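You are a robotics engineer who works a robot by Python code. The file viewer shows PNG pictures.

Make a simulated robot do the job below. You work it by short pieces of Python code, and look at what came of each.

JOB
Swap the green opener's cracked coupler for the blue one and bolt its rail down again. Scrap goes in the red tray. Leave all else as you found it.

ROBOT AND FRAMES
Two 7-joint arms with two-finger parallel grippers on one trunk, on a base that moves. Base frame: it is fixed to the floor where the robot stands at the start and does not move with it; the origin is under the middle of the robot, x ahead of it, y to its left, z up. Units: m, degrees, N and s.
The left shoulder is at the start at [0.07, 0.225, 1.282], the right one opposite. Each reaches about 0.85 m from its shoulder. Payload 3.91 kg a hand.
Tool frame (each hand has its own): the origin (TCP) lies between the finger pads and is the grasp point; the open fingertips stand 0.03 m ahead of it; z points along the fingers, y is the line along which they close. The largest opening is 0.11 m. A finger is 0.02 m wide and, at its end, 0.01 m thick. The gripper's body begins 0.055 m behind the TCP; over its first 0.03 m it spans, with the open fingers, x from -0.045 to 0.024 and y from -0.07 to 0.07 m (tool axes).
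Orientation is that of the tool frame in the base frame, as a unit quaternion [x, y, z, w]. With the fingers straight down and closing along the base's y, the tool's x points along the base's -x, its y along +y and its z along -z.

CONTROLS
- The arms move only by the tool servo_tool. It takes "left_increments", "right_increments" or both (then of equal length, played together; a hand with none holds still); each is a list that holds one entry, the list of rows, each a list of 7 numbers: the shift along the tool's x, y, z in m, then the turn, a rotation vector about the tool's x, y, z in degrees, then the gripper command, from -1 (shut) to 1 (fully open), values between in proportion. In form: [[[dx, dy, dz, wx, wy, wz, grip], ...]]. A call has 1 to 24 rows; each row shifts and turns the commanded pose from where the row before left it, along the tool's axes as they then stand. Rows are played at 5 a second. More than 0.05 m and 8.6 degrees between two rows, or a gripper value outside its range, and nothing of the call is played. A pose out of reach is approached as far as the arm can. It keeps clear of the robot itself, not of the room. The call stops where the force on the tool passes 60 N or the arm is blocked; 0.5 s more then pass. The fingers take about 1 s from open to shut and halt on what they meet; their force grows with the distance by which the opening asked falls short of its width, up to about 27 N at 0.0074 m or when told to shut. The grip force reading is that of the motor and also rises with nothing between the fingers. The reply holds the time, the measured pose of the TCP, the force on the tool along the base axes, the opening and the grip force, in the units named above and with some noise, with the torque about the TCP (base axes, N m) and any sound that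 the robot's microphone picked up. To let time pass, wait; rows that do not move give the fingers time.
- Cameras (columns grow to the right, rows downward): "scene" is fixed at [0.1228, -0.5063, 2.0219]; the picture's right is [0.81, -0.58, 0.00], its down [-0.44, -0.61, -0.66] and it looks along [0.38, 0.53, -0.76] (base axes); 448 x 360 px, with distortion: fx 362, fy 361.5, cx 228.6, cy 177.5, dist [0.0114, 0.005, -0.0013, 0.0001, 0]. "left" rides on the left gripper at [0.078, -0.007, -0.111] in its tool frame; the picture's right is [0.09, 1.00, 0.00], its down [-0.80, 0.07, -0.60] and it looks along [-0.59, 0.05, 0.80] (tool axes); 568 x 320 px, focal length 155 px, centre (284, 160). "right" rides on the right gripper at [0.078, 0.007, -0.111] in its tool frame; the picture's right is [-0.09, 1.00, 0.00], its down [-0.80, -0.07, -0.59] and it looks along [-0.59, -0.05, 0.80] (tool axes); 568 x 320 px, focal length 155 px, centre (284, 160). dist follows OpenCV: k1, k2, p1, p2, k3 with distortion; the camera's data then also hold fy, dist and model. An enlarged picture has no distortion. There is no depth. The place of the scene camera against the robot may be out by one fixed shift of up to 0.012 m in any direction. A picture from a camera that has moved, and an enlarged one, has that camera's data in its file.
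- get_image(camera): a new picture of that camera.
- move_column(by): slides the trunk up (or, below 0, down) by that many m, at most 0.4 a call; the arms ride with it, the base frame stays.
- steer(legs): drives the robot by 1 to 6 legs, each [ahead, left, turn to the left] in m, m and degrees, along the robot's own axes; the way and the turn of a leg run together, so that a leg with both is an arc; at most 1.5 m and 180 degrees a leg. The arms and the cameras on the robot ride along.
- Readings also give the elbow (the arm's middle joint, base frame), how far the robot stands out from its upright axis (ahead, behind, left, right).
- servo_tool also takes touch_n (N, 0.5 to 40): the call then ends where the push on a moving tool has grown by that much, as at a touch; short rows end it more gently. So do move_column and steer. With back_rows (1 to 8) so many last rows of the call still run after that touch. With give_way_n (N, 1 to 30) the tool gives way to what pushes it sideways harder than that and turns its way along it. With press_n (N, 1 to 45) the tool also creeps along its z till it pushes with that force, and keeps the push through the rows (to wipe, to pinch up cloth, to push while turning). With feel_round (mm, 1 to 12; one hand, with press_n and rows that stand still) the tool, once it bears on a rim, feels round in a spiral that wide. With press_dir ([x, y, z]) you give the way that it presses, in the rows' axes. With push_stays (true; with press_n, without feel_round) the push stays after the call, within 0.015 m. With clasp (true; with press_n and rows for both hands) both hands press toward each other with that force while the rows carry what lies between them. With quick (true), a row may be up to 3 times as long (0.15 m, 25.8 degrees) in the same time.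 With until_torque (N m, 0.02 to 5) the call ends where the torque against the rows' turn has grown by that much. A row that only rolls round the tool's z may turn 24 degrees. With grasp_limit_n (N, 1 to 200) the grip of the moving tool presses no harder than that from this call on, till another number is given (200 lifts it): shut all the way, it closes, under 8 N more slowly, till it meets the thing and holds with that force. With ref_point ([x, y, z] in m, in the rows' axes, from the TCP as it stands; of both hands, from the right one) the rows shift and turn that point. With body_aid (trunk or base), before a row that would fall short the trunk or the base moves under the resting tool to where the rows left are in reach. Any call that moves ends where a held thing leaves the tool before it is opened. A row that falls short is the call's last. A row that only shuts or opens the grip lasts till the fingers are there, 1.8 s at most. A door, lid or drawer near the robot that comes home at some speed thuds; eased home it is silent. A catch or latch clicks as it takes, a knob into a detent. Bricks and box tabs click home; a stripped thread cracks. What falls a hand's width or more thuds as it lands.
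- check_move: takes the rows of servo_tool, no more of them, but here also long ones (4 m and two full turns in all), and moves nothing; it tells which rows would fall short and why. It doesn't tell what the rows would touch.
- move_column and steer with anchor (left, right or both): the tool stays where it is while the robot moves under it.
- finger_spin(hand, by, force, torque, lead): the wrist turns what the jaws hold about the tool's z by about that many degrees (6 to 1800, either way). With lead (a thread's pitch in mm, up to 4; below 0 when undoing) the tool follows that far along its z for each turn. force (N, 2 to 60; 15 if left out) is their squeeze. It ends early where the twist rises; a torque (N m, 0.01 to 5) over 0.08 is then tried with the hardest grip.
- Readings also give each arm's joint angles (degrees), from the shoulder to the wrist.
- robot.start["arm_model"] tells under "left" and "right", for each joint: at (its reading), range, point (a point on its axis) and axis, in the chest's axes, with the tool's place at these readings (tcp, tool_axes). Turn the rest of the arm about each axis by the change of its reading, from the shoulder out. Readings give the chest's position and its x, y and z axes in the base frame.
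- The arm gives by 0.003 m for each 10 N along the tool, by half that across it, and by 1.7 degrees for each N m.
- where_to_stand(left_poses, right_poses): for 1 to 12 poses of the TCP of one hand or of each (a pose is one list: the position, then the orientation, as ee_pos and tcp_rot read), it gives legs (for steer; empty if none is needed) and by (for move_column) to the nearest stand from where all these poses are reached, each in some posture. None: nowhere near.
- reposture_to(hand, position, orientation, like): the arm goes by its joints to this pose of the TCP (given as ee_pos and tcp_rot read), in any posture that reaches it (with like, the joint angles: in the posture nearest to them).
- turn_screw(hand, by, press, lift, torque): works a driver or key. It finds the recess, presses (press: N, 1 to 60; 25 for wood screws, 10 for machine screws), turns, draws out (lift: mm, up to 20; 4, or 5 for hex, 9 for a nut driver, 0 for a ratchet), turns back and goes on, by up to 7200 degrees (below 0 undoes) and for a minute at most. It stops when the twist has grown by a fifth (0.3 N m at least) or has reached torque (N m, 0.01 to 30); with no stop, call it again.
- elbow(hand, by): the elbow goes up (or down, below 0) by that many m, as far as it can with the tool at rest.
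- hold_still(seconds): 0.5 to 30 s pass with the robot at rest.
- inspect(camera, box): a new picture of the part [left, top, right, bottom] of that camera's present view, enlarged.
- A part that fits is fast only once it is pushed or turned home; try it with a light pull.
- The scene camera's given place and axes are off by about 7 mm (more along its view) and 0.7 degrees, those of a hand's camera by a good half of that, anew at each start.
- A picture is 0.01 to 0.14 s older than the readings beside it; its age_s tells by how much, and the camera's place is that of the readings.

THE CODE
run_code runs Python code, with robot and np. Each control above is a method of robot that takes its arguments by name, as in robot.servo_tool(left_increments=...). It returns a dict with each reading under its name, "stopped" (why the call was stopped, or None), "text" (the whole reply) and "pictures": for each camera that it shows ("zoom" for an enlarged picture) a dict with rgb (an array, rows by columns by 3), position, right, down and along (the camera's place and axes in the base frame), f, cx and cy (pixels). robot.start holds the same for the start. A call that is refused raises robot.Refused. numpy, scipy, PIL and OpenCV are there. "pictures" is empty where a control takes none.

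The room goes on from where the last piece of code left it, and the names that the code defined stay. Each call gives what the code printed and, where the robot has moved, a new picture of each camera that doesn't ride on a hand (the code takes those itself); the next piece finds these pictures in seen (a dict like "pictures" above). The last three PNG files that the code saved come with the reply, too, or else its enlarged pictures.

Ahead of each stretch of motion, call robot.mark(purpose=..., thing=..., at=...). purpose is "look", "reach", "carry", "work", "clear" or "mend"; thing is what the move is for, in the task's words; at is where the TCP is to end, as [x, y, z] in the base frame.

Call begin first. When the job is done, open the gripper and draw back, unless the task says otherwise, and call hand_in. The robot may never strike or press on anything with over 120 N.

Request:
begin()

```text
The code runs in /workdir/runs/start0.
time: 0.0
left_ee_pos: [0.4707, -0.0123, 1.2197]
left_tcp_rot: [-0.001, 1.0, 0.0, 0.0]
left_ft_force: [0.1, 0.6, -0.5]
left_moment: [0.0, 0.01, -0.04]
left_opening: 0.1099
left_grip_force: 0.1
left_joint angles: [152.8, -2.2, -135.8, 92.4, -37.2, 60.8, -172.1]
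left_elbow: [0.2228, 0.2012, 1.5423]
right_ee_pos: [0.3557, -0.3471, 1.1948]
right_tcp_rot: [0.0, 1.0, 0.002, 0.0]
right_ft_force: [0.6, -0.9, 0.2]
right_moment: [-0.03, 0.02, -0.02]
right_opening: 0.1101
right_grip_force: 0.0
right_joint angles: [1.7, 124.3, 17.5, 123.7, -83.9, 38.4, 130.8]
right_elbow: [0.0842, -0.4685, 1.4563]
trunk travel left (down, up): [-0.777, 0.163]
robot x, y, heading: [-0.0049, 0.0005, -0.2]
stands out: [0.516, 0.265, 0.287, 0.553]
chest position: [0.0036, -0.0017, 1.2814]
chest axes: [[1.0, 0.0, -0.0031], [0.0, 1.0, 0.0018], [0.0031, -0.0018, 1.0]]
at 0 s; pictures: scene
```

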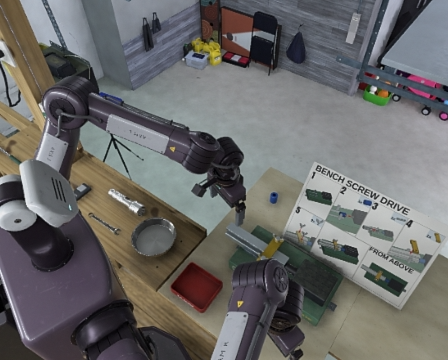

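```python
from PIL import Image
import cv2
def save(p,name,scale=1):
    im=Image.fromarray(np.asarray(p['rgb']).astype(np.uint8))
    if scale!=1: im=im.resize((int(im.width*scale),int(im.height*scale)),Image.LANCZOS)
    im.save(name)
print(robot.start.keys())
print(robot.start['arm_model'])
z=robot.inspect(camera='scene',box=[280,155,448,315])
print(z.keys(), {k:(v if k!='rgb' else v.shape) for k,v in z['pictures']['zoom'].items()})
save(z['pictures']['zoom'],'a.png')
l=robot.get_image(camera='left'); r=robot.get_image(camera='right')
save(l['pictures']['left'],'l.png',2);save(r['pictures']['right'],'r.png',2)
```

```text
dict_keys(['stopped', 'text', 'time', 'left_ee_pos', 'left_tcp_rot', 'left_ft_force', 'left_moment', 'left_opening', 'left_grip_force', 'left_joint angles', 'left_elbow', 'right_ee_pos', 'right_tcp_rot', 'right_ft_force', 'right_moment', 'right_opening', 'right_grip_force', 'right_joint angles', 'right_elbow', 'trunk travel left (down, up)', 'robot x, y, heading', 'stands out', 'chest position', 'chest axes', 'pictures', 'arm_model'])
{'left': {'at': [152.8, -2.2, -135.77, 92.35, -37.18, 60.75, -172.06], 'range': [[-66.0, 170.0], [-23.0, 147.0], [-147.0, 147.0], [2.0, 144.0], [-84.0, 84.0], [-115.0, 115.0], [-172.0, 172.0]], 'point': [[0.066, 0.1573, 0.0001], [0.066, 0.2273, 0.0], [0.1068, 0.2239, 0.0801], [0.2147, 0.2023, 0.2601], [0.3972, 0.0027, 0.1681], [0.4622, -0.0064, 0.1318], [0.4625, -0.0066, 0.0768]], 'axis': [[0.0, -1.0, 0.0018], [-0.8909, 0.0008, 0.4542], [-0.4539, 0.0368, -0.8903], [0.634, 0.7154, -0.2937], [-0.4792, 0.0654, -0.8753], [0.1382, 0.9904, -0.0017], [-0.0054, 0.0025, 1.0]], 'slides': [False, False, False, False, False, False, False], 'tcp': [0.4633, -0.0069, -0.0582], 'tool_axes': [[-1.0, 0.0, -0.0054], [0.0, 1.0, -0.0025],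 [0.0054, -0.0025, -1.0]]}, 'right': {'at': [1.74, 124.32, 17.54, 123.71, -83.91, 38.42, 130.8], 'range': [[-66.0, 170.0], [-23.0, 147.0], [-147.0, 147.0], [2.0, 144.0], [-84.0, 84.0], [-115.0, 115.0], [-172.0, 172.0]], 'point': [[0.066, -0.1527, 0.0007], [0.066, -0.2227, 0.0008], [0.0643, -0.297, 0.0516], [0.0792, -0.4668, 0.1759], [0.3163, -0.3078, 0.1656], [0.347, -0.3432, 0.107], [0.3474, -0.3433, 0.052]], 'axis': [[0.0, -1.0, 0.0018], [-0.9994, -0.0001, -0.0336], [-0.0189, -0.8249, 0.5649], [-0.3277, 0.5389, 0.776], [0.5085, -0.5916, 0.6256], [0.757, 0.6534, 0.0026], [0.0055, -0.0024, -1.0]], 'slides': [False, False, False, False, False, False, False], 'tcp': [0.3481, -0.3436, -0.083], 'tool_axes': [[-1.0, 0.0, -0.0055], [0.0, 1.0, -0.0024], [0.0055, -0.0024, -1.0]]}}
dict_keys(['stopped', 'text', '2.24 times; it has an f, cx and cy of its own', 'pictures']) {'position': array([ 0.1228, -0.5063,  2.0219]), 'right': array([ 0.8118, -0.5839,  0.    ]), 'down': array([-0.4409, -0.6131, -0.6555]), 'along': array([ 0.3828,  0.5322, -0.7552]), 'f': 810.2, 'cx': -64.3, 'cy': 50.2, 'age_s': 0.037, 'rgb': (358, 448, 3)}
at 0 s; pictures: a.png, l.png, r.png
```

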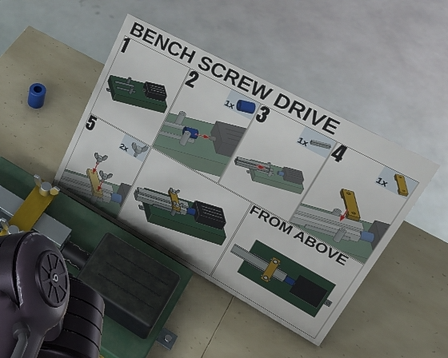

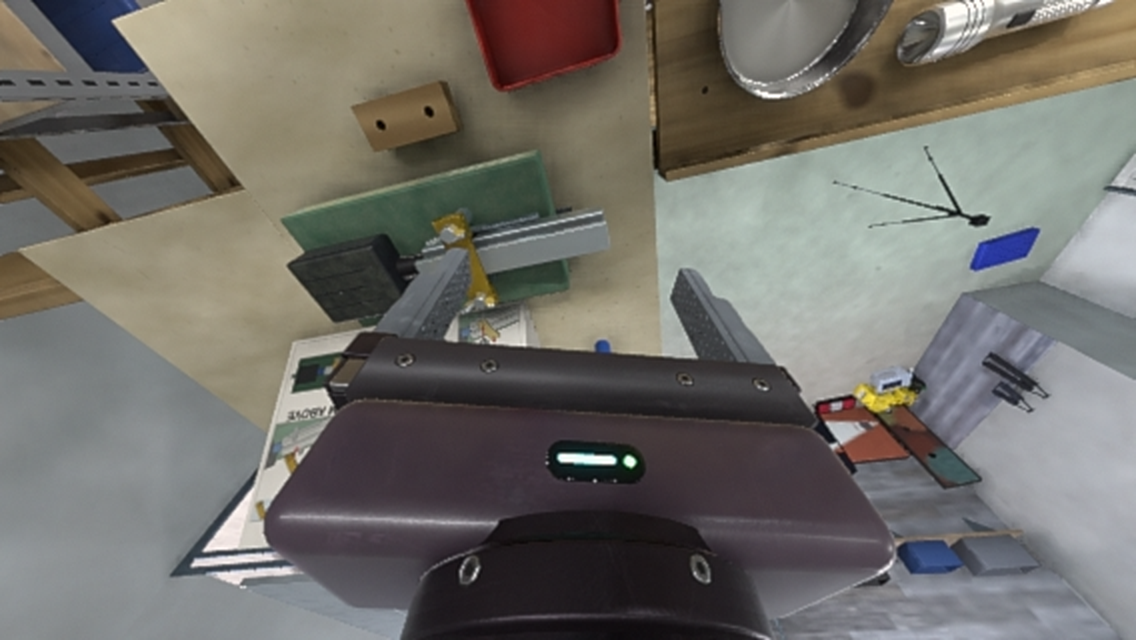

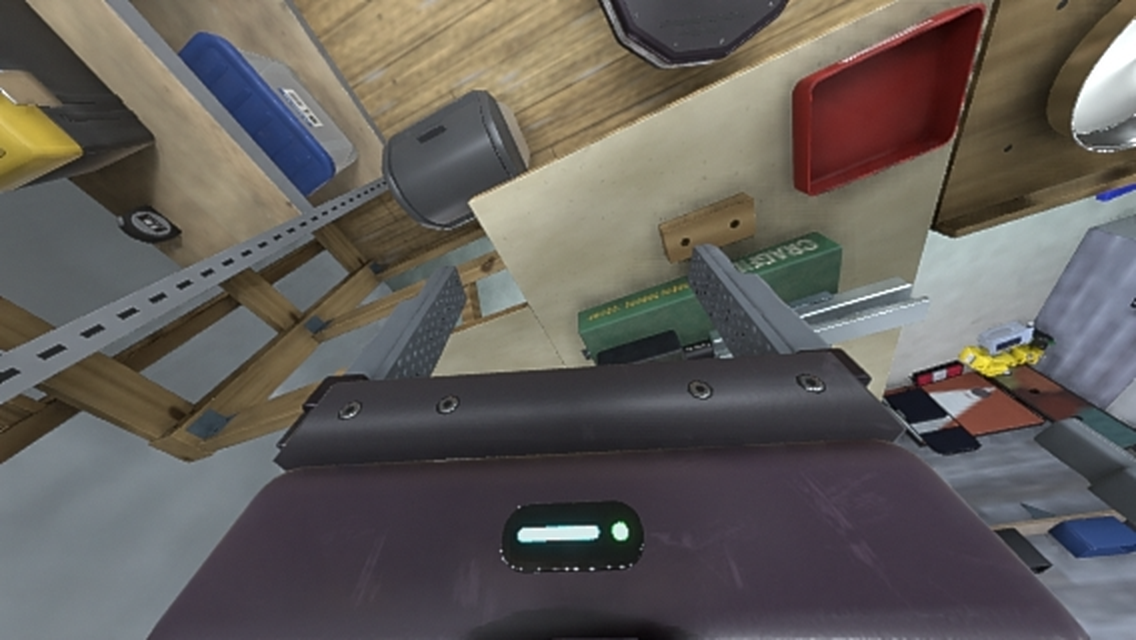

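```python
def zoom(cam,box,name=None,scale=2):
    z=robot.inspect(camera=cam,box=[int(b) for b in box])['pictures']['zoom']
    if name: save(z,name,scale)
    return z
zoom('scene',[305,165,385,229],'a.png',2.5)
zoom('scene',[360,190,445,258],'b.png',2.5)
zoom('scene',[290,205,370,269],'c.png',2.5)
```

```text
at 0 s; pictures: a.png, b.png, c.png
```

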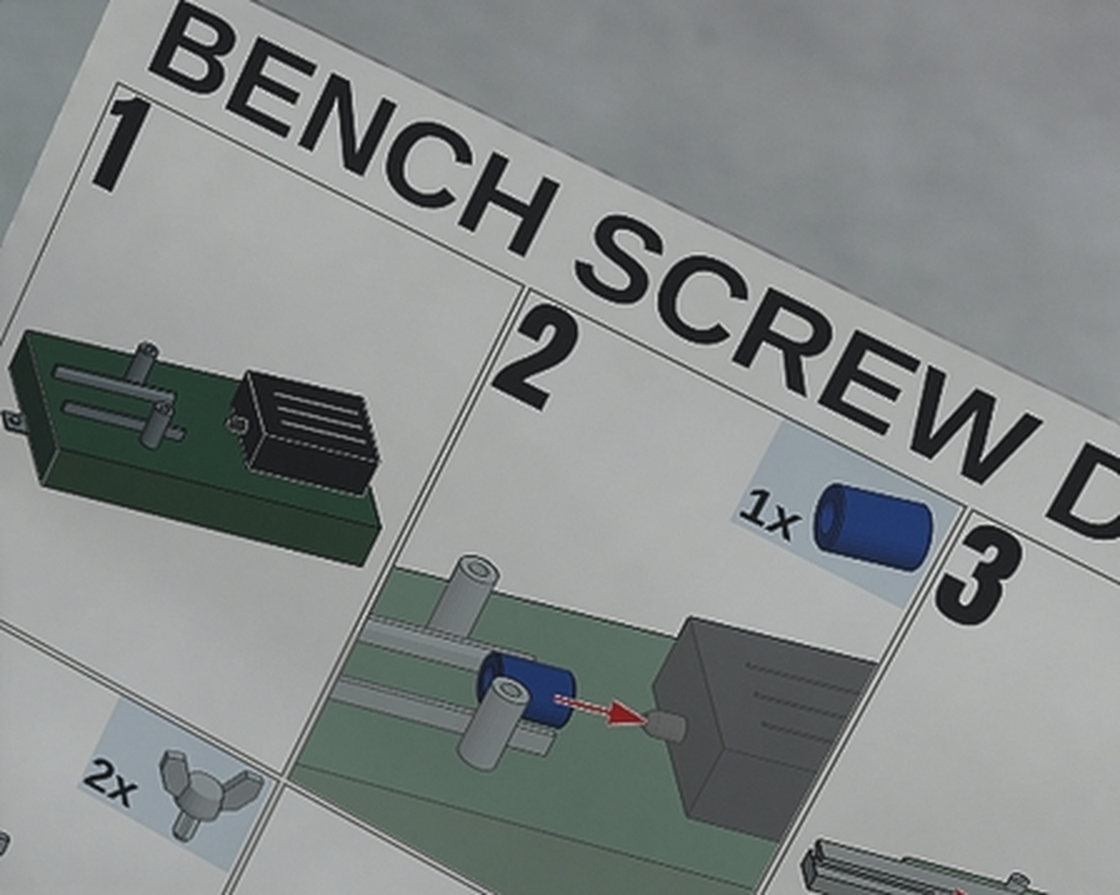

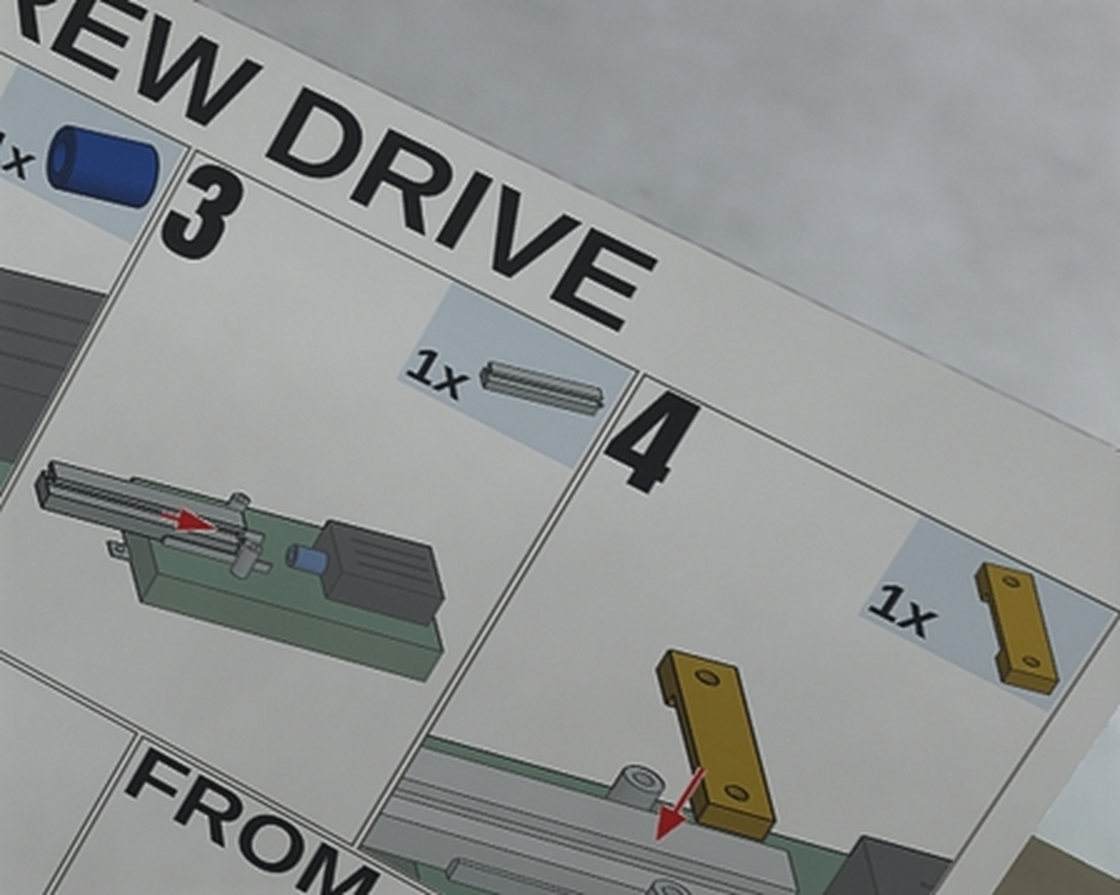

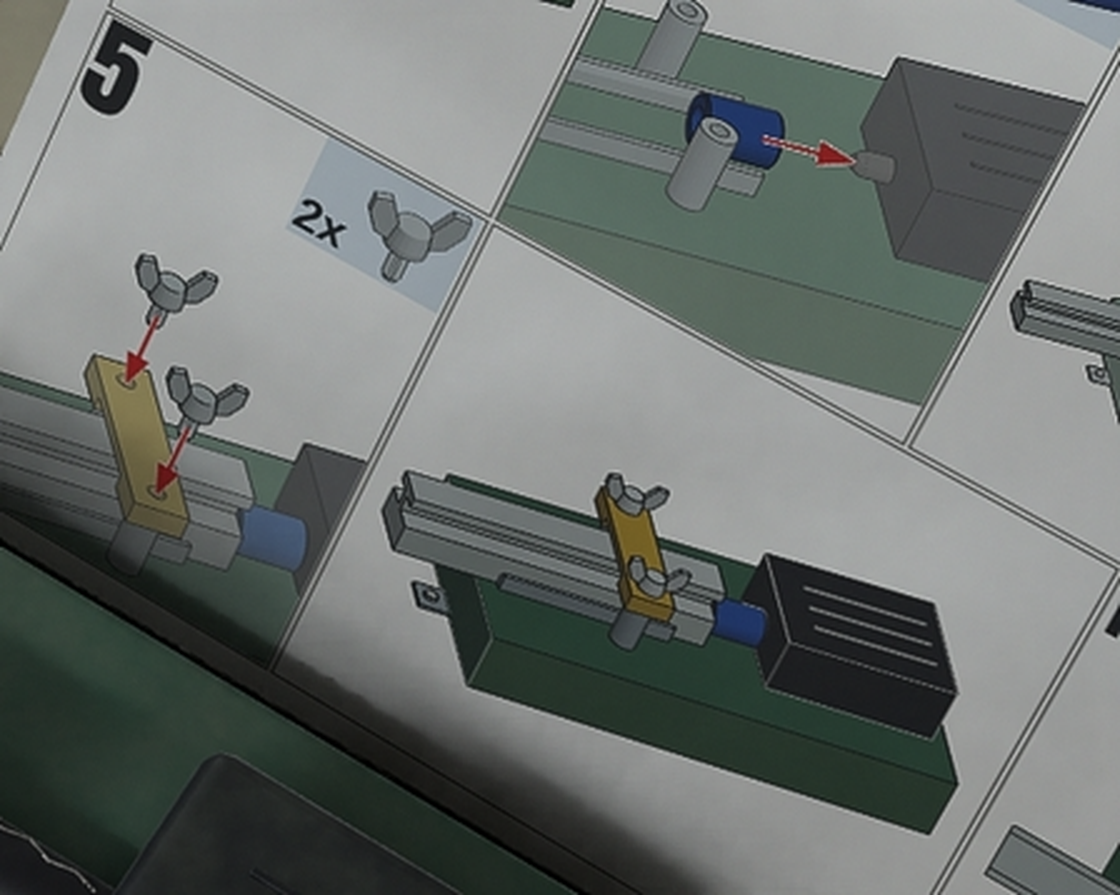

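```python
zoom('scene',[345,235,425,299],'a.png',2.5)
zoom('scene',[220,205,320,285],'b.png',2.5)
zoom('left',[170,75,320,160],'c.png',2)
```

```text
at 0 s; pictures: a.png, b.png, c.png
```

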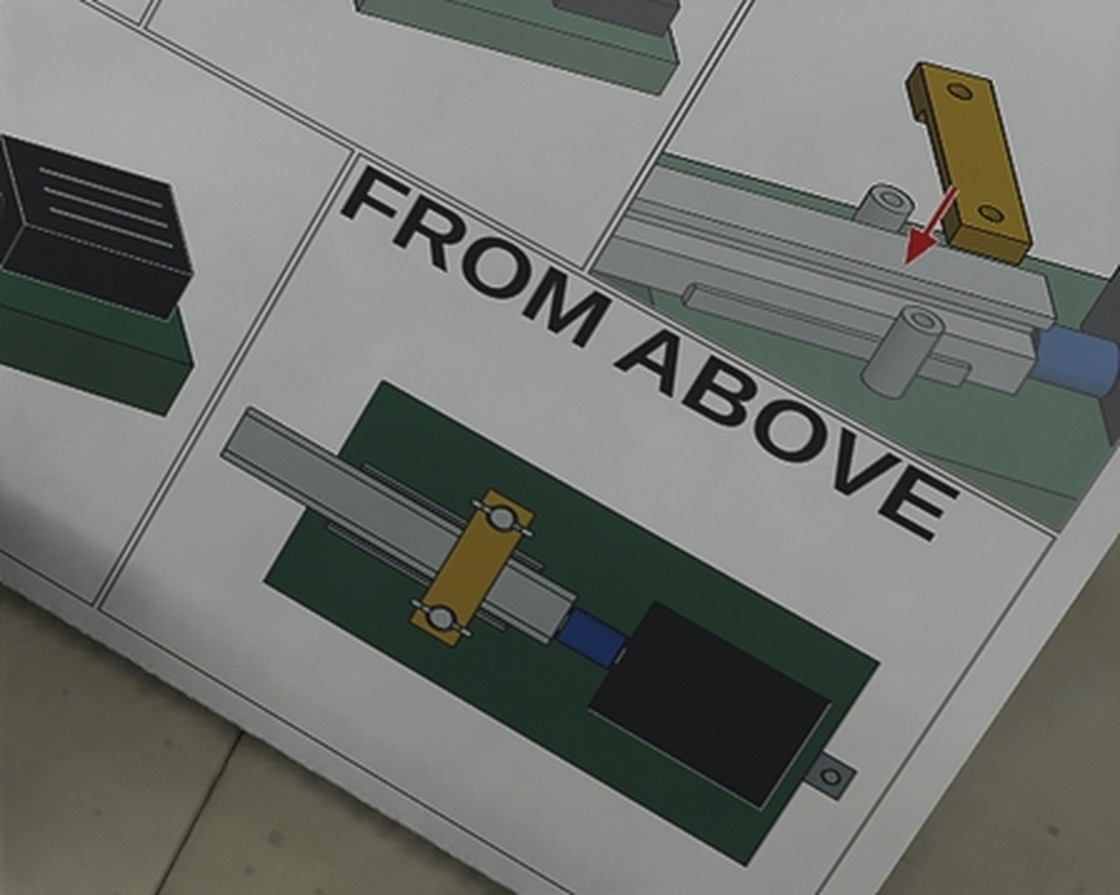

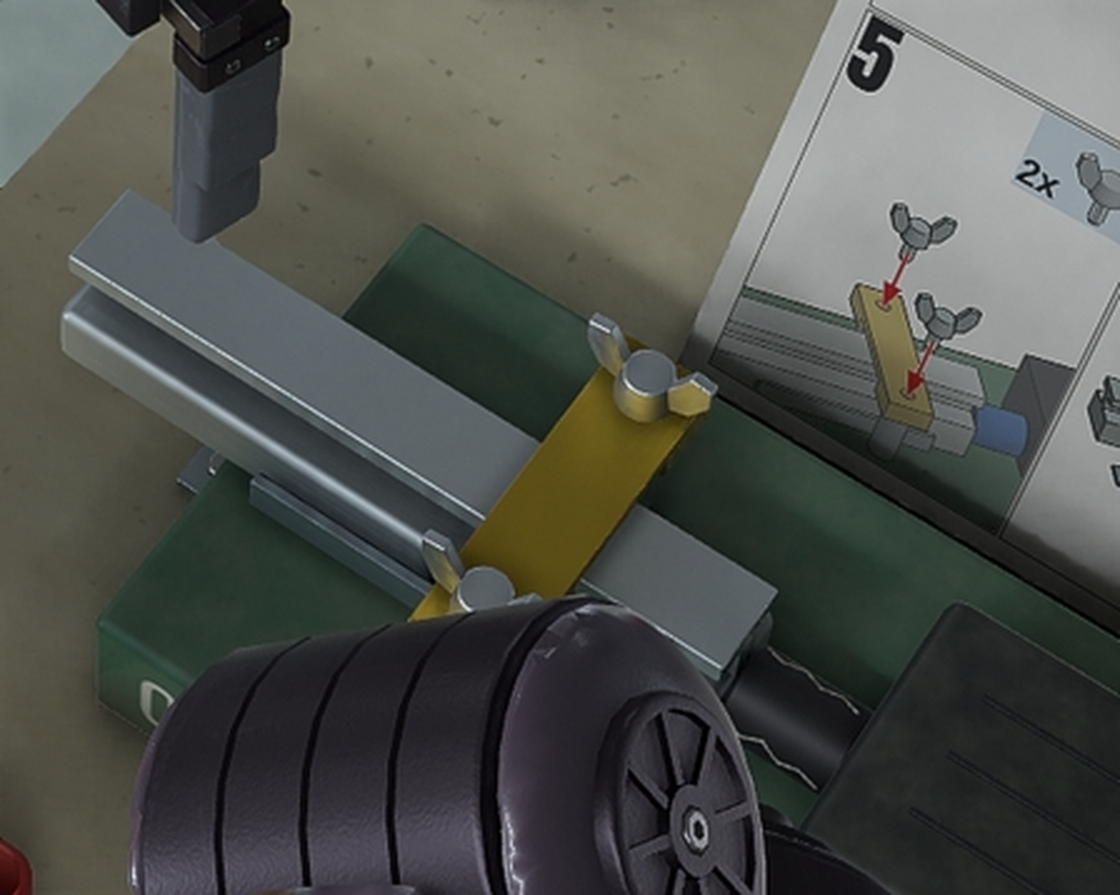

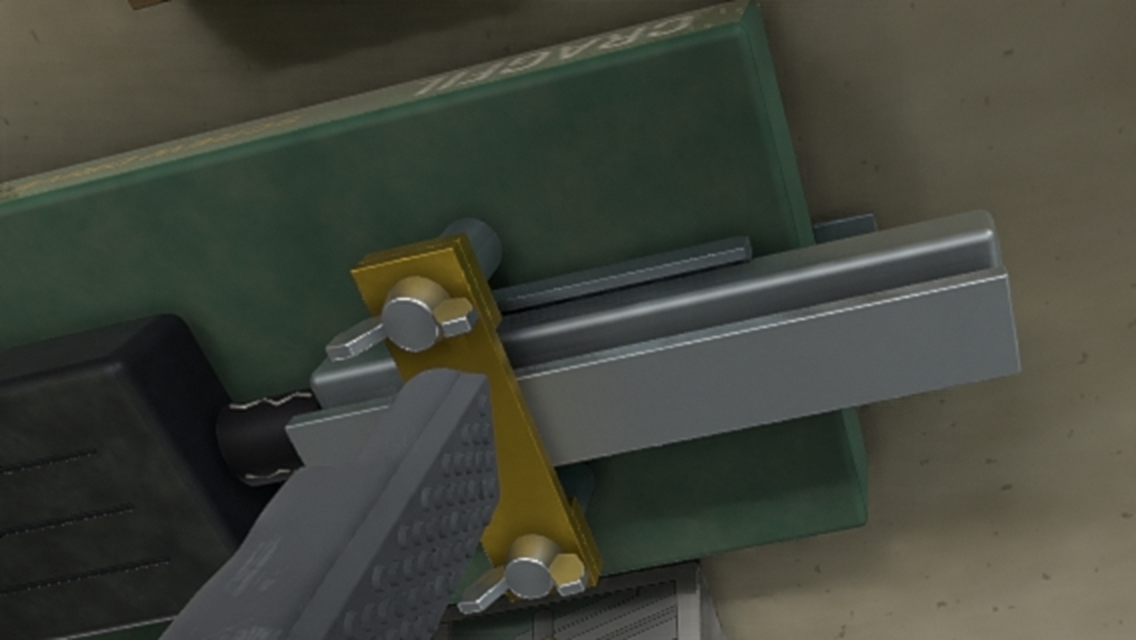

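```python
Z={}
Z['s1']=zoom('scene',[220,205,320,285])
Z['l1']=zoom('left',[170,75,320,160])
Z['s2']=zoom('scene',[240,170,315,230],'a.png',2.5)
Z['l2']=zoom('left',[160,25,260,81],'b.png',2)
Z['r1']=zoom('right',[280,85,470,192],'c.png',2)
for k,v in Z.items(): print(k,{a:b for a,b in v.items() if a!='rgb'},v['rgb'].shape)
```

```text
s1 {'position': array([ 0.1228, -0.5063,  2.0219]), 'right': array([ 0.8118, -0.5839,  0.    ]), 'down': array([-0.4409, -0.6131, -0.6555]), 'along': array([ 0.3828,  0.5322, -0.7552]), 'f': 1619.6, 'cx': 38.9, 'cy': -123.4, 'age_s': 0.037} (358, 448, 3)
l1 {'position': array([ 0.3927, -0.0181,  1.3322]), 'right': array([-8.750e-02,  9.961e-01,  5.000e-04]), 'down': array([0.8017, 0.07  , 0.5935]), 'along': array([ 0.5911,  0.0523, -0.8048]), 'f': 583.2, 'cx': 430.8, 'cy': 320.0, 'age_s': 0.023} (320, 568, 3)
s2 {'position': array([ 0.1228, -0.5063,  2.0219]), 'right': array([ 0.8118, -0.5839,  0.    ]), 'down': array([-0.4409, -0.6131, -0.6555]), 'along': array([ 0.3828,  0.5322, -0.7552]), 'f': 2159.5, 'cx': -67.5, 'cy': 44.8, 'age_s': 0.037} (358, 448, 3)
l2 {'position': array([ 0.3927, -0.0181,  1.3322]), 'right': array([-8.750e-02,  9.961e-01,  5.000e-04]), 'down': array([0.8017, 0.07  , 0.5935]), 'along': array([ 0.5911,  0.0523, -0.8048]), 'f': 879.9, 'cx': 704.3, 'cy': 767.8, 'age_s': 0.023} (320, 568, 3)
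r1 {'position': array([ 0.2775, -0.3409,  1.3079]), 'right': array([8.820e-02, 9.961e-01, 7.000e-04]), 'down': array([ 0.8014, -0.0713,  0.5938]), 'along': array([ 0.5915, -0.0518, -0.8046]), 'f': 463.1, 'cx': 12.0, 'cy': 224.3, 'age_s': 0.034} (320, 568, 3)
at 0 s; pictures: a.png, b.png, c.png
```

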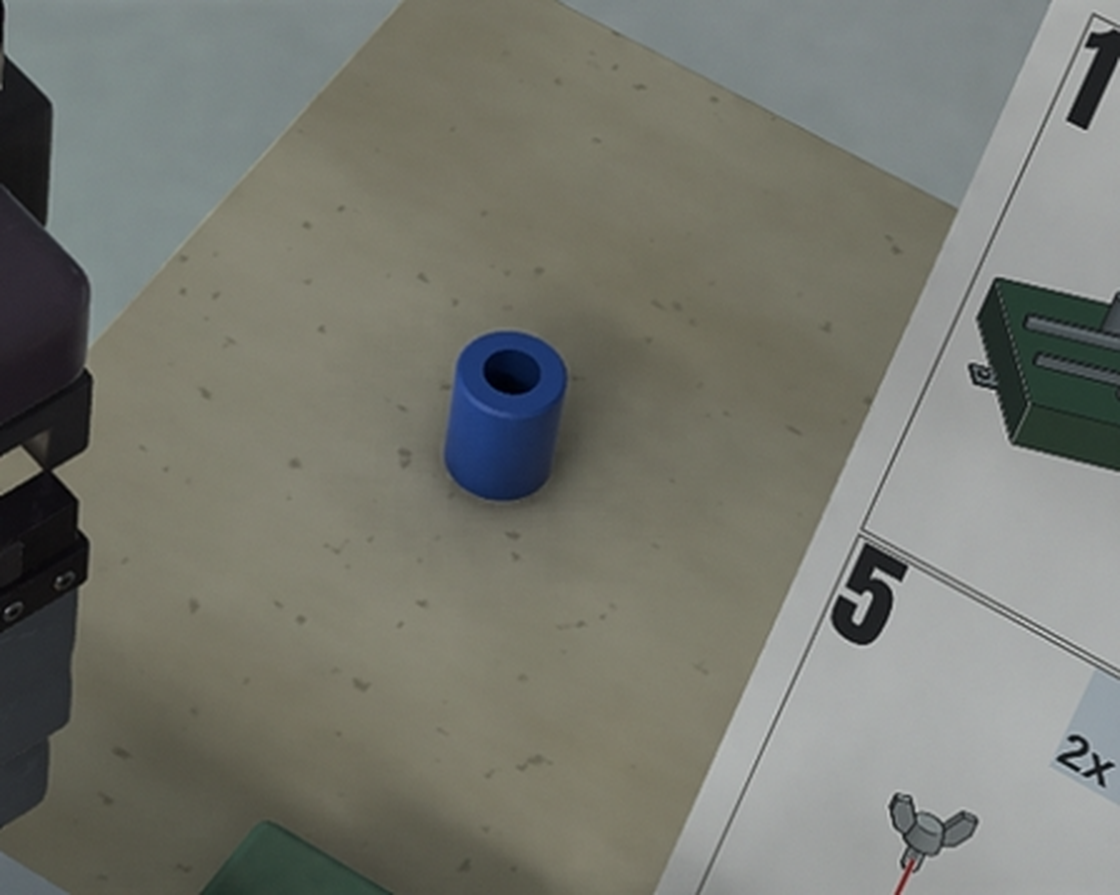

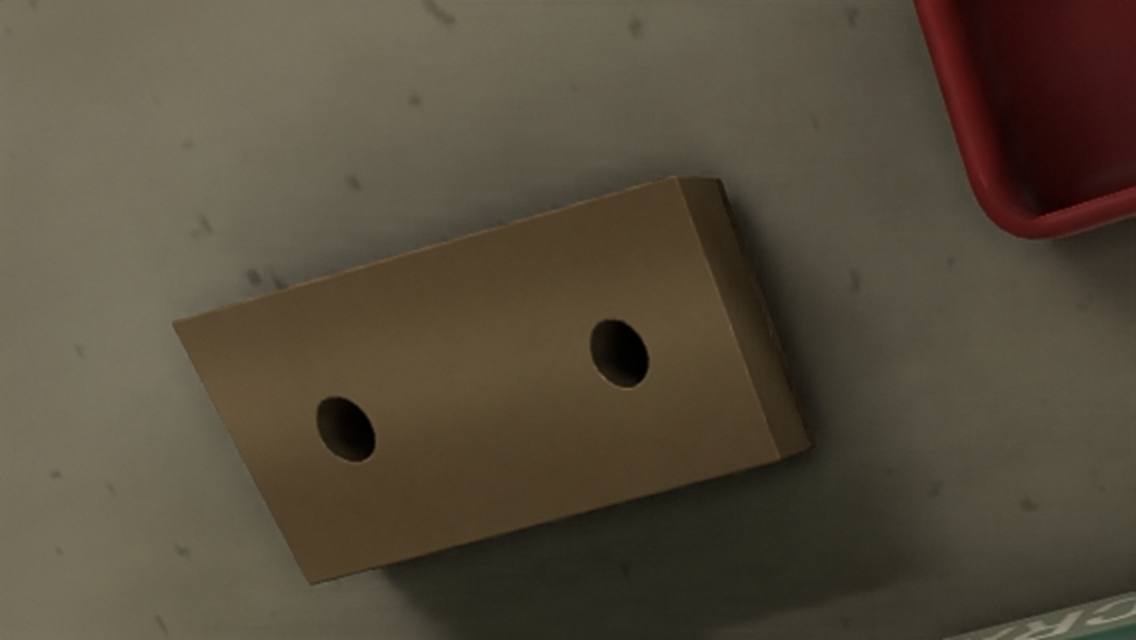

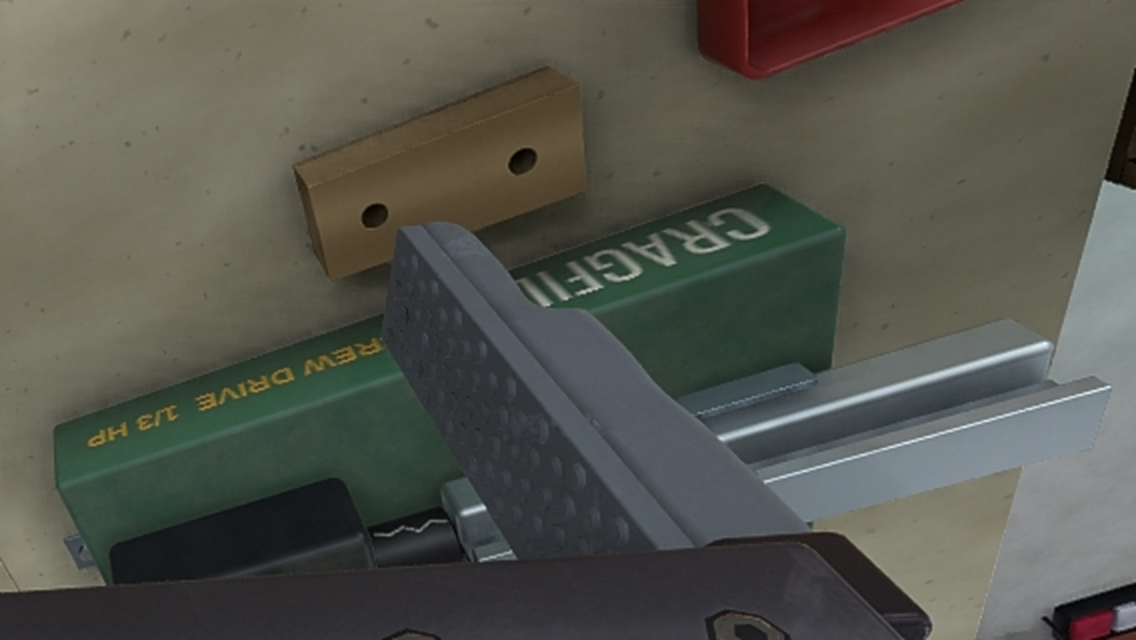

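```python
from scipy.spatial.transform import Rotation as Rot
np.set_printoptions(precision=4,suppress=True,linewidth=150)
def ray(p,u,v,s=1):
    u=u/s;v=v/s
    d=np.array(p['along'])+np.array(p['right'])*(u-p['cx'])/p['f']+np.array(p['down'])*(v-p['cy'])/p['f']
    return np.array(p['position'],float),d/np.linalg.norm(d)
def tri(*rays):
    A=np.zeros((3,3));b=np.zeros(3)
    for o,d in rays:
        M=np.eye(3)-np.outer(d,d);A+=M;b+=M@o
    x=np.linalg.solve(A,b)
    return x,[round(float(np.linalg.norm(np.cross(x-o,d)))*1000,1) for o,d in rays]
def onz(r,z):
    o,d=r;return o+d*(z-o[2])/d[2]
def proj(p,X,s=1):
    X=np.array(X)-p['position'];zc=X@np.array(p['along'])
    return np.array([(p['cx']+p['f']*(X@np.array(p['right']))/zc)*s,(p['cy']+p['f']*(X@np.array(p['down']))/zc)*s])
S=lambda u,v:ray(Z['s1'],u,v,2.5)
L=lambda u,v:ray(Z['l1'],u,v,2)
R_=lambda u,v:ray(Z['r1'],u,v,2)
L2=lambda u,v:ray(Z['l2'],u,v,2)
print('rail +y near',tri(S(70,260),L(1005,272),R_(1111,387)), tri(L(1005,272),R_(1111,387)))
print('rail +y far',tri(S(128,190),L(1020,372),R_(1094,449)),tri(L(1020,372),R_(1094,449)))
print('rail motor near',tri(S(720,671),L(287,427)))
print('bolt far',tri(S(648,372),L(529,578)))
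print('bolt near',tri(S(486,587),L(409,323)))
print('green near left',tri(S(98,622),L(745,25),R_(843,229)),tri(L(745,25),R_(843,229)))
print('green far left',tri(S(422,224),L(866,522)))
print('hole1',tri(L2(619,353),R_(522,160)))
print('hole2',tri(L2(346,429),R_(374,215)))
print('blk',tri(L2(678,177),R_(579,83)),tri(L2(173,322),R_(309,187)),tri(L2(311,584),R_(332,279)),tri(L2(780,459),R_(585,191)))
print('blk bottom',tri(L2(721,180),R_(549,67)))
```

```text
rail +y near (array([0.4915, 0.0264, 1.029 ]), [5.0, 2.4, 3.6]) (array([0.4908, 0.0289, 1.03  ]), [1.6, 1.6])
rail +y far (array([0.5184, 0.0348, 1.0307]), [4.7, 2.1, 3.3]) (array([0.5175, 0.037 , 1.0316]), [1.3, 1.3])
rail motor near (array([ 0.5679, -0.1794,  1.0057]), [0.8, 0.8])
bolt far (array([ 0.604 , -0.1042,  1.0258]), [1.1, 1.1])
bolt near (array([ 0.523 , -0.13  ,  1.0266]), [1.4, 1.4])
green near left (array([ 0.4483, -0.0471,  0.9737]), [6.1, 2.4, 4.7]) (array([ 0.4475, -0.0443,  0.9763]), [1.7, 1.7])
green far left (array([0.6129, 0.0033, 0.9611]), [1.4, 1.4])
hole1 (array([ 0.4203, -0.1579,  0.9493]), [1.7, 1.7])
hole2 (array([ 0.4378, -0.2116,  0.9473]), [0.6, 0.6])
blk (array([ 0.3931, -0.1433,  0.9488]), [2.3, 2.3]) (array([ 0.4239, -0.2388,  0.9463]), [0.5, 0.5]) (array([ 0.465 , -0.2254,  0.9473]), [0.2, 0.2]) (array([ 0.4344, -0.1307,  0.9507]), [1.4, 1.4])
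blk bottom (array([ 0.3932, -0.1435,  0.9249]), [2.1, 2.1])
at 0 s; pictures: none, as the robot has not moved
```

```python
import time,pickle
def mosaic(cam,k=4,box=None):
    W,H=(448,360) if cam=='scene' else (568,320)
    if box is None: box=[0,0,W,H]
    f0,cx0,cy0=(362,228.6,177.5) if cam=='scene' else (155,284,160)
    tw,th=W/k,H/k
    x0,y0,x1,y1=box
    ow,oh=int((x1-x0)*k),int((y1-y0)*k)
    F=f0*k;CX=(cx0-x0)*k;CY=(cy0-y0)*k
    acc=np.zeros((oh,ow,3),np.float32);wt=np.zeros((oh,ow),np.float32)
    nx=max(1,int(np.ceil((x1-x0-4)/(tw-4))));ny=max(1,int(np.ceil((y1-y0-4)/(th-4))))
    ps=[]
    for xa in np.linspace(x0,max(x0,x1-tw),nx):
        for ya in np.linspace(y0,max(y0,y1-th),ny):
            xa_=min(int(round(xa)),int(W-tw));ya_=min(int(round(ya)),int(H-th))
            z=robot.inspect(camera=cam,box=[xa_,ya_,int(round(xa_+tw)),int(round(ya_+th))])['pictures']['zoom']
            s=F/z['f']
            M=np.array([[s,0,CX-0.5+s*(0.5-z['cx'])],[0,s,CY-0.5+s*(0.5-z['cy'])]])
            im=np.asarray(z['rgb']).astype(np.float32)
            w=cv2.warpAffine(np.ones(im.shape[:2],np.float32),M,(ow,oh),flags=cv2.INTER_LINEAR)
            w=(w>0.6).astype(np.float32)
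            acc+=cv2.warpAffine(im,M,(ow,oh),flags=cv2.INTER_CUBIC,borderMode=cv2.BORDER_REPLICATE)*w[...,None];wt+=w
            ps.append(z)
    out={k_:np.mean([np.array(p[k_]) for p in ps],0) for k_ in ['position','right','down','along']}
    out.update(rgb=np.clip(acc/np.maximum(wt,1)[...,None],0,255).astype(np.uint8),f=F,cx=CX,cy=CY,cam=cam,spread=np.std([p['position'] for p in ps],0))
    return out
t=time.time()
V={}
V['L0']=mosaic('left',4,[0,0,568,240]);V['R0']=mosaic('right',4,[0,0,568,240]);V['S0']=mosaic('scene',5,[160,150,448,360])
print(time.time()-t,[V[k]['spread'] for k in V])
save(V['L0'],'a.png');save(V['R0'],'b.png');save(V['S0'],'c.png')
```

```text
24.743183851242065 [array([0., 0., 0.]), array([0., 0., 0.]), array([0., 0., 0.])]
at 0 s; pictures: c.png
```

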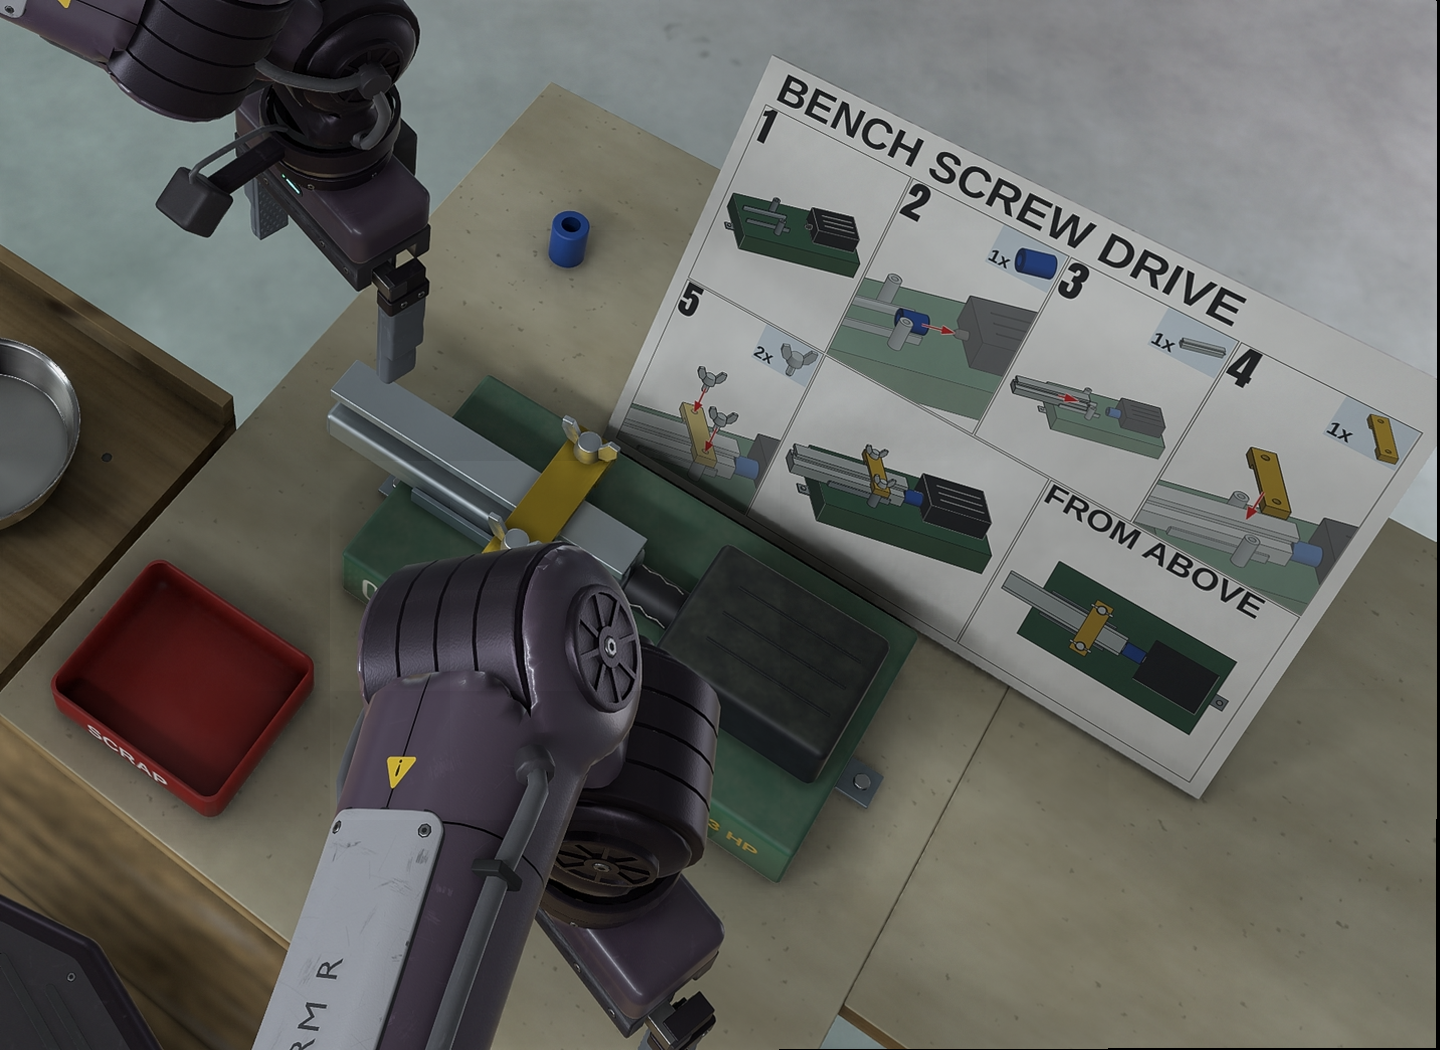

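View /workdir/runs/start0/a.png

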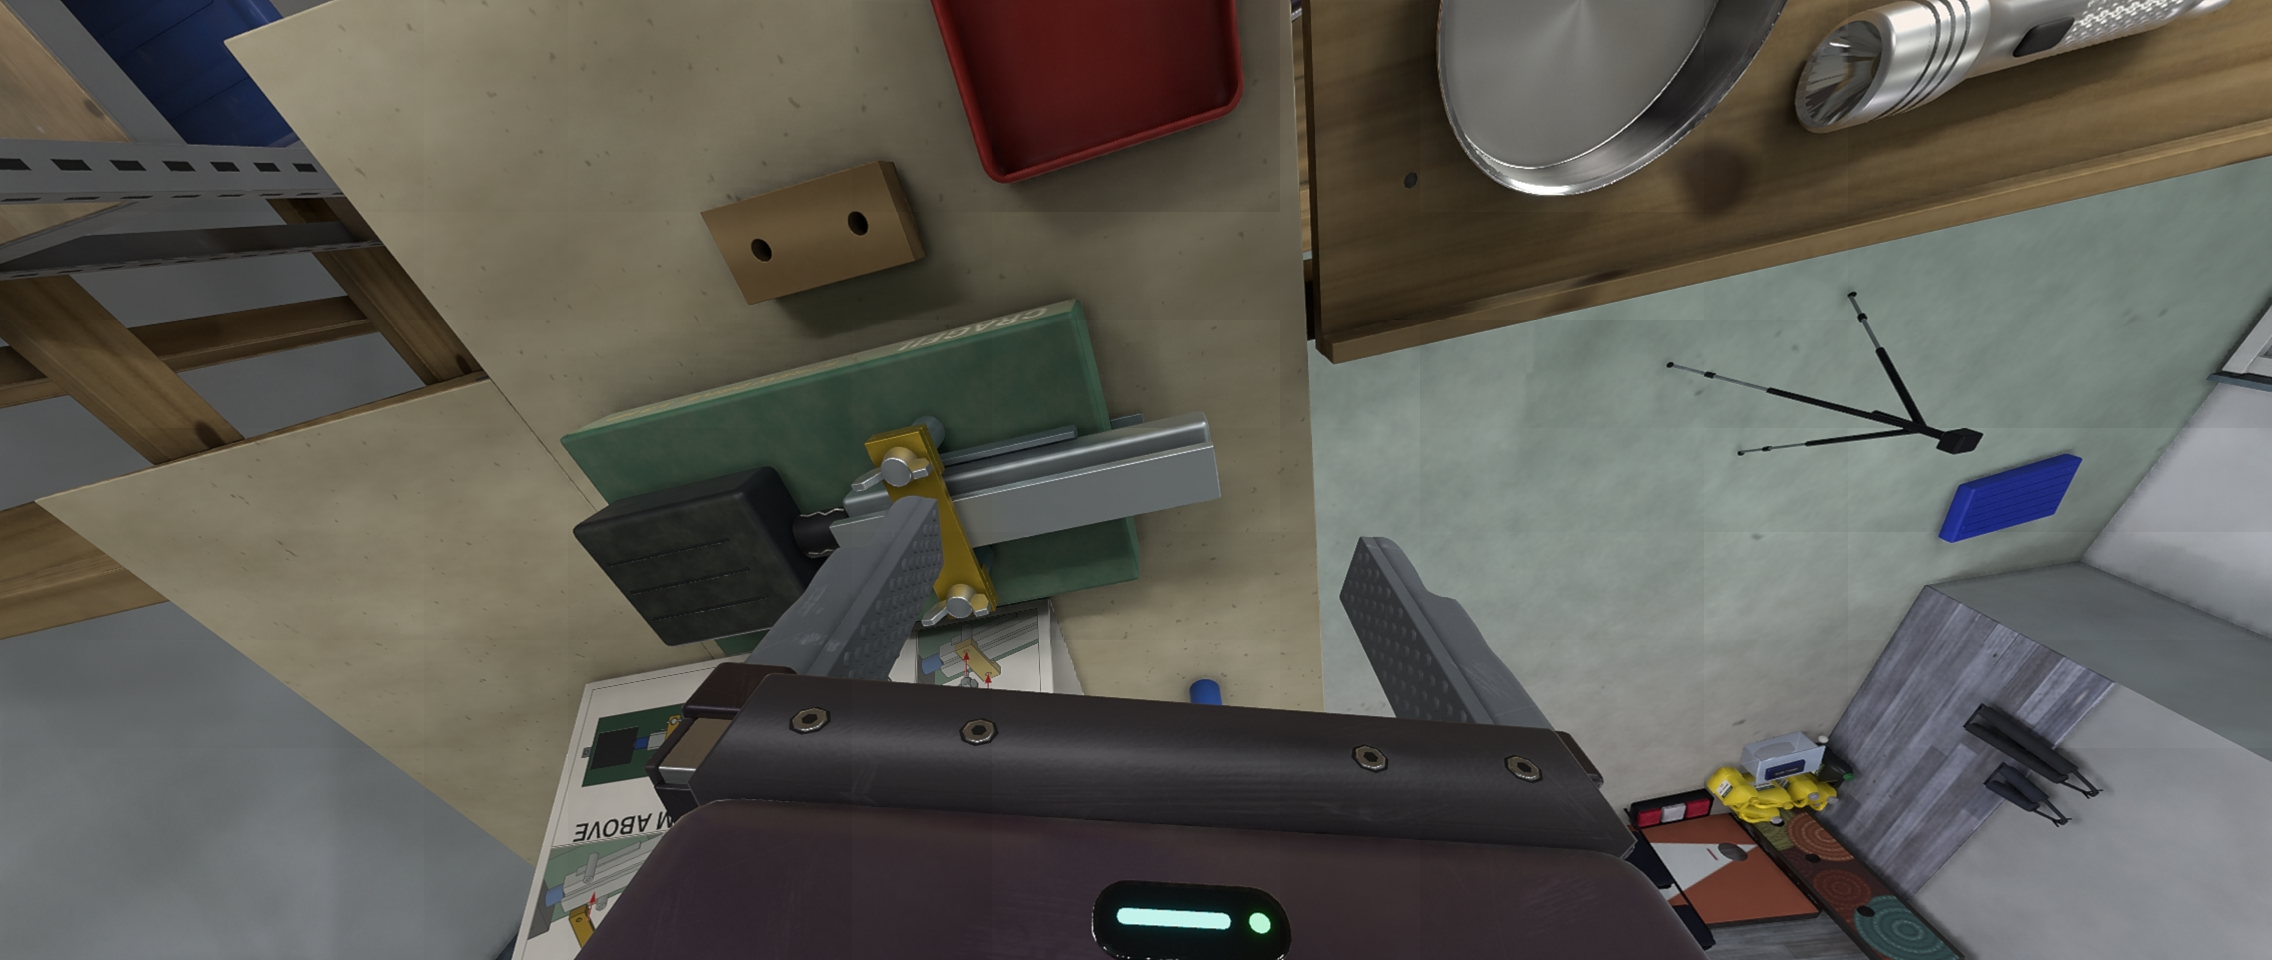

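View /workdir/runs/start0/b.png

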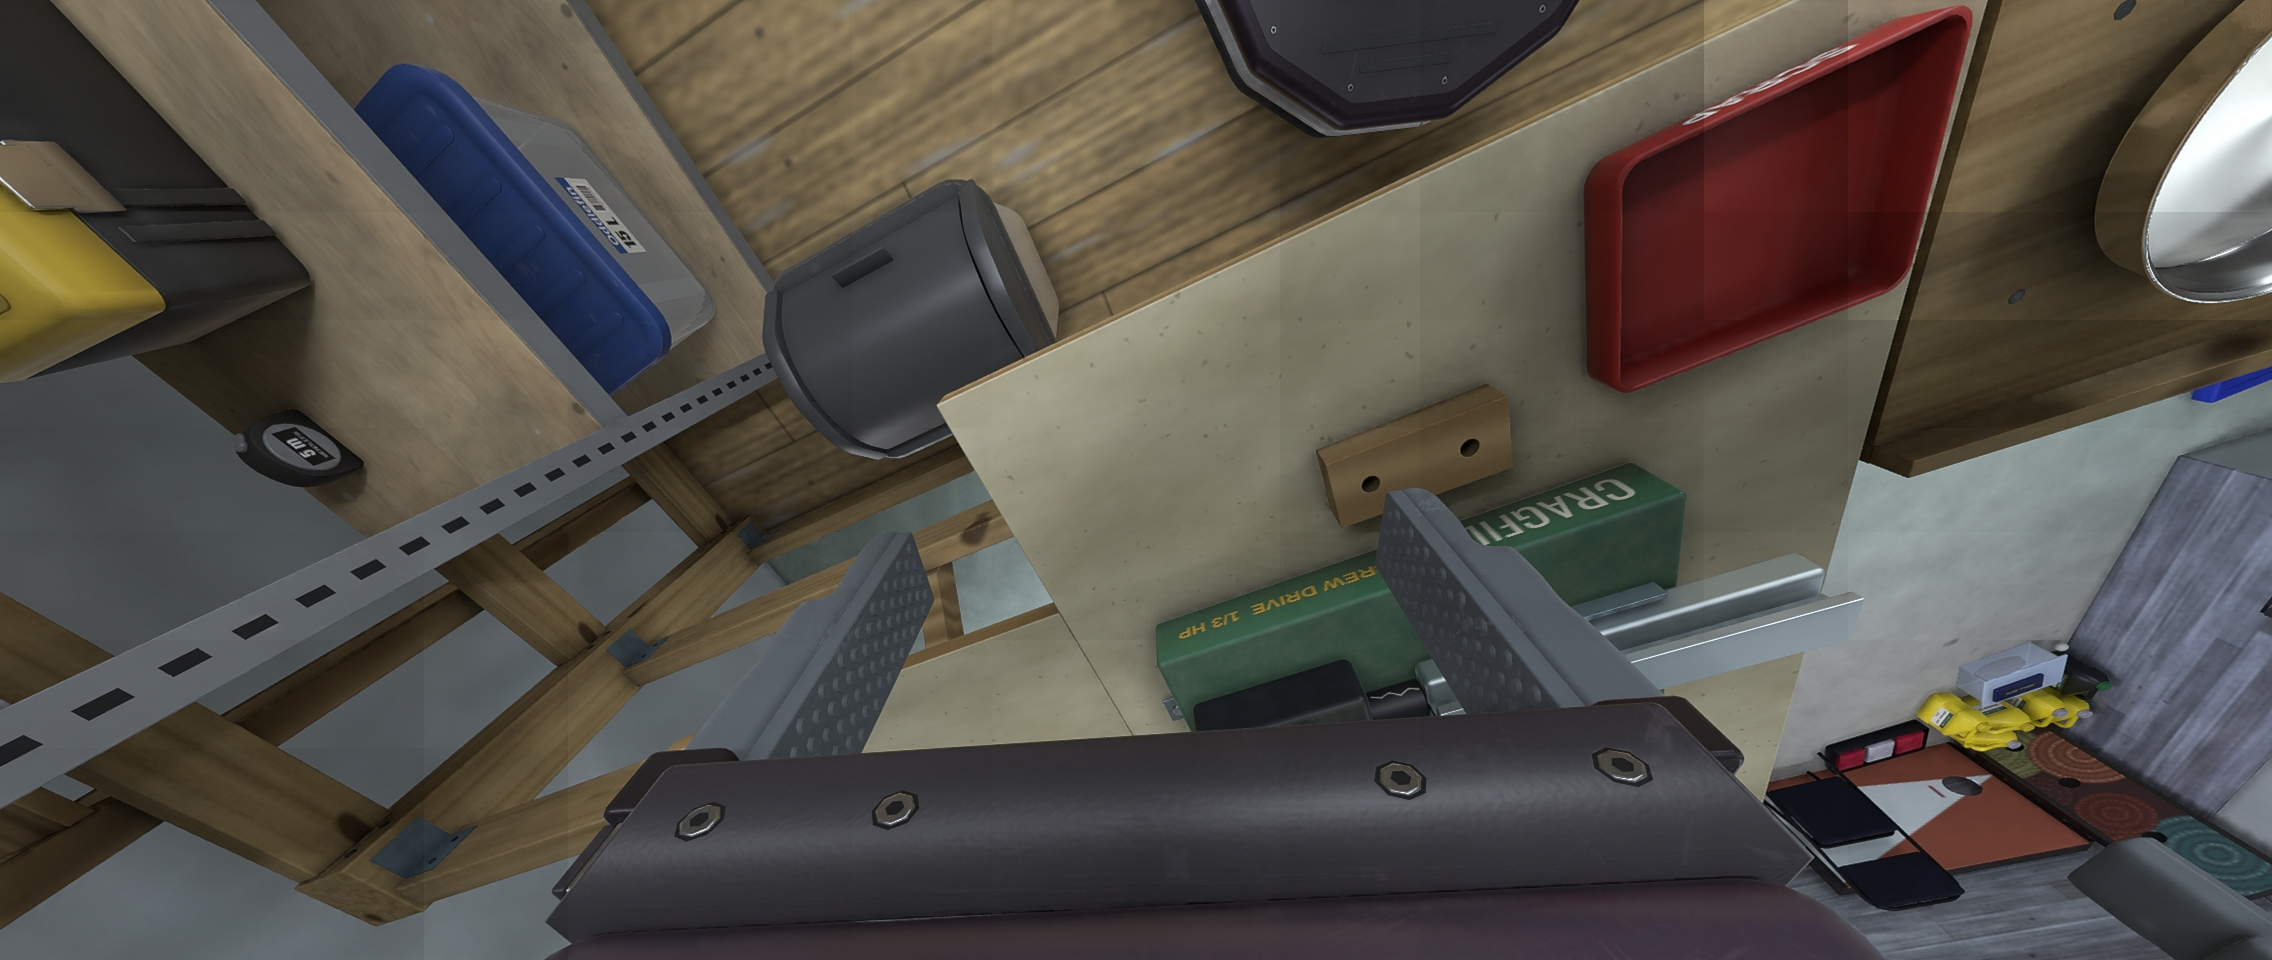

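```python
from PIL import ImageDraw
def crops(items,name,half=24,s=6,cols=5):
    # items: (view,u,v)
    n=len(items);rows=(n+cols-1)//cols;T=2*half*s
    out=Image.new('RGB',(min(cols,n)*T,rows*T))
    for i,it in enumerate(items):
        k,u,v=it[:3]
        p=V[k] if isinstance(k,str) else k
        M=np.array([[s,0,T/2-0.5+s*(0.5-u)],[0,s,T/2-0.5+s*(0.5-v)]],float)
        c=cv2.warpAffine(np.asarray(p['rgb']).astype(np.uint8),M,(T,T),flags=cv2.INTER_CUBIC)
        c=(255*(c/255.)**0.7).astype(np.uint8)
        im=Image.fromarray(c);d=ImageDraw.Draw(im)
        for a,b in [(-14,-4),(4,14)]:
            d.line([T/2+a,T/2,T/2+b,T/2],fill='red');d.line([T/2,T/2+a,T/2,T/2+b],fill='red')
        d.text((3,3),f"{i} {k if isinstance(k,str) else ''} {u:.1f},{v:.1f}",fill='yellow')
        d.rectangle([0,0,T-1,T-1],outline='black')
        out.paste(im,((i%cols)*T,(i//cols)*T))
    out.save(name)
crops([('L0',810,720),('L0',979,731),('L0',1370,757),('L0',1523,768),('R0',700,821),('R0',895,809),('R0',1400,779),('R0',1621,766),
('L0',937,499),('L0',941,562),('L0',1361,537),('L0',1340,596),('R0',912,533),('R0',933,597),('R0',1388,491),('R0',1377,560)],'a.png',half=30,s=5,cols=4)
def ortho(p,z,xr=(0.2,0.85),yr=(-0.55,0.2),res=0.0006):
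    xs=np.arange(xr[1],xr[0],-res);ys=np.arange(yr[1],yr[0],-res)
    X,Y=np.meshgrid(xs,ys,indexing='ij')
    P=np.stack([X,Y,np.full_like(X,z)],-1)-p['position']
    zc=P@p['along']
    u=p['cx']+p['f']*(P@p['right'])/zc-0.5;v=p['cy']+p['f']*(P@p['down'])/zc-0.5
    u[zc<=0]=-10
    return cv2.remap(np.asarray(p['rgb']).astype(np.uint8),u.astype(np.float32),v.astype(np.float32),cv2.INTER_LINEAR),u+0.5,v+0.5
O={k:ortho(V[k],0.92) for k in V}
Image.fromarray(np.hstack([O[k][0] for k in V])).resize((1875,542)).save('b.png')
```

```text
at 0 s; pictures: a.png, b.png
```

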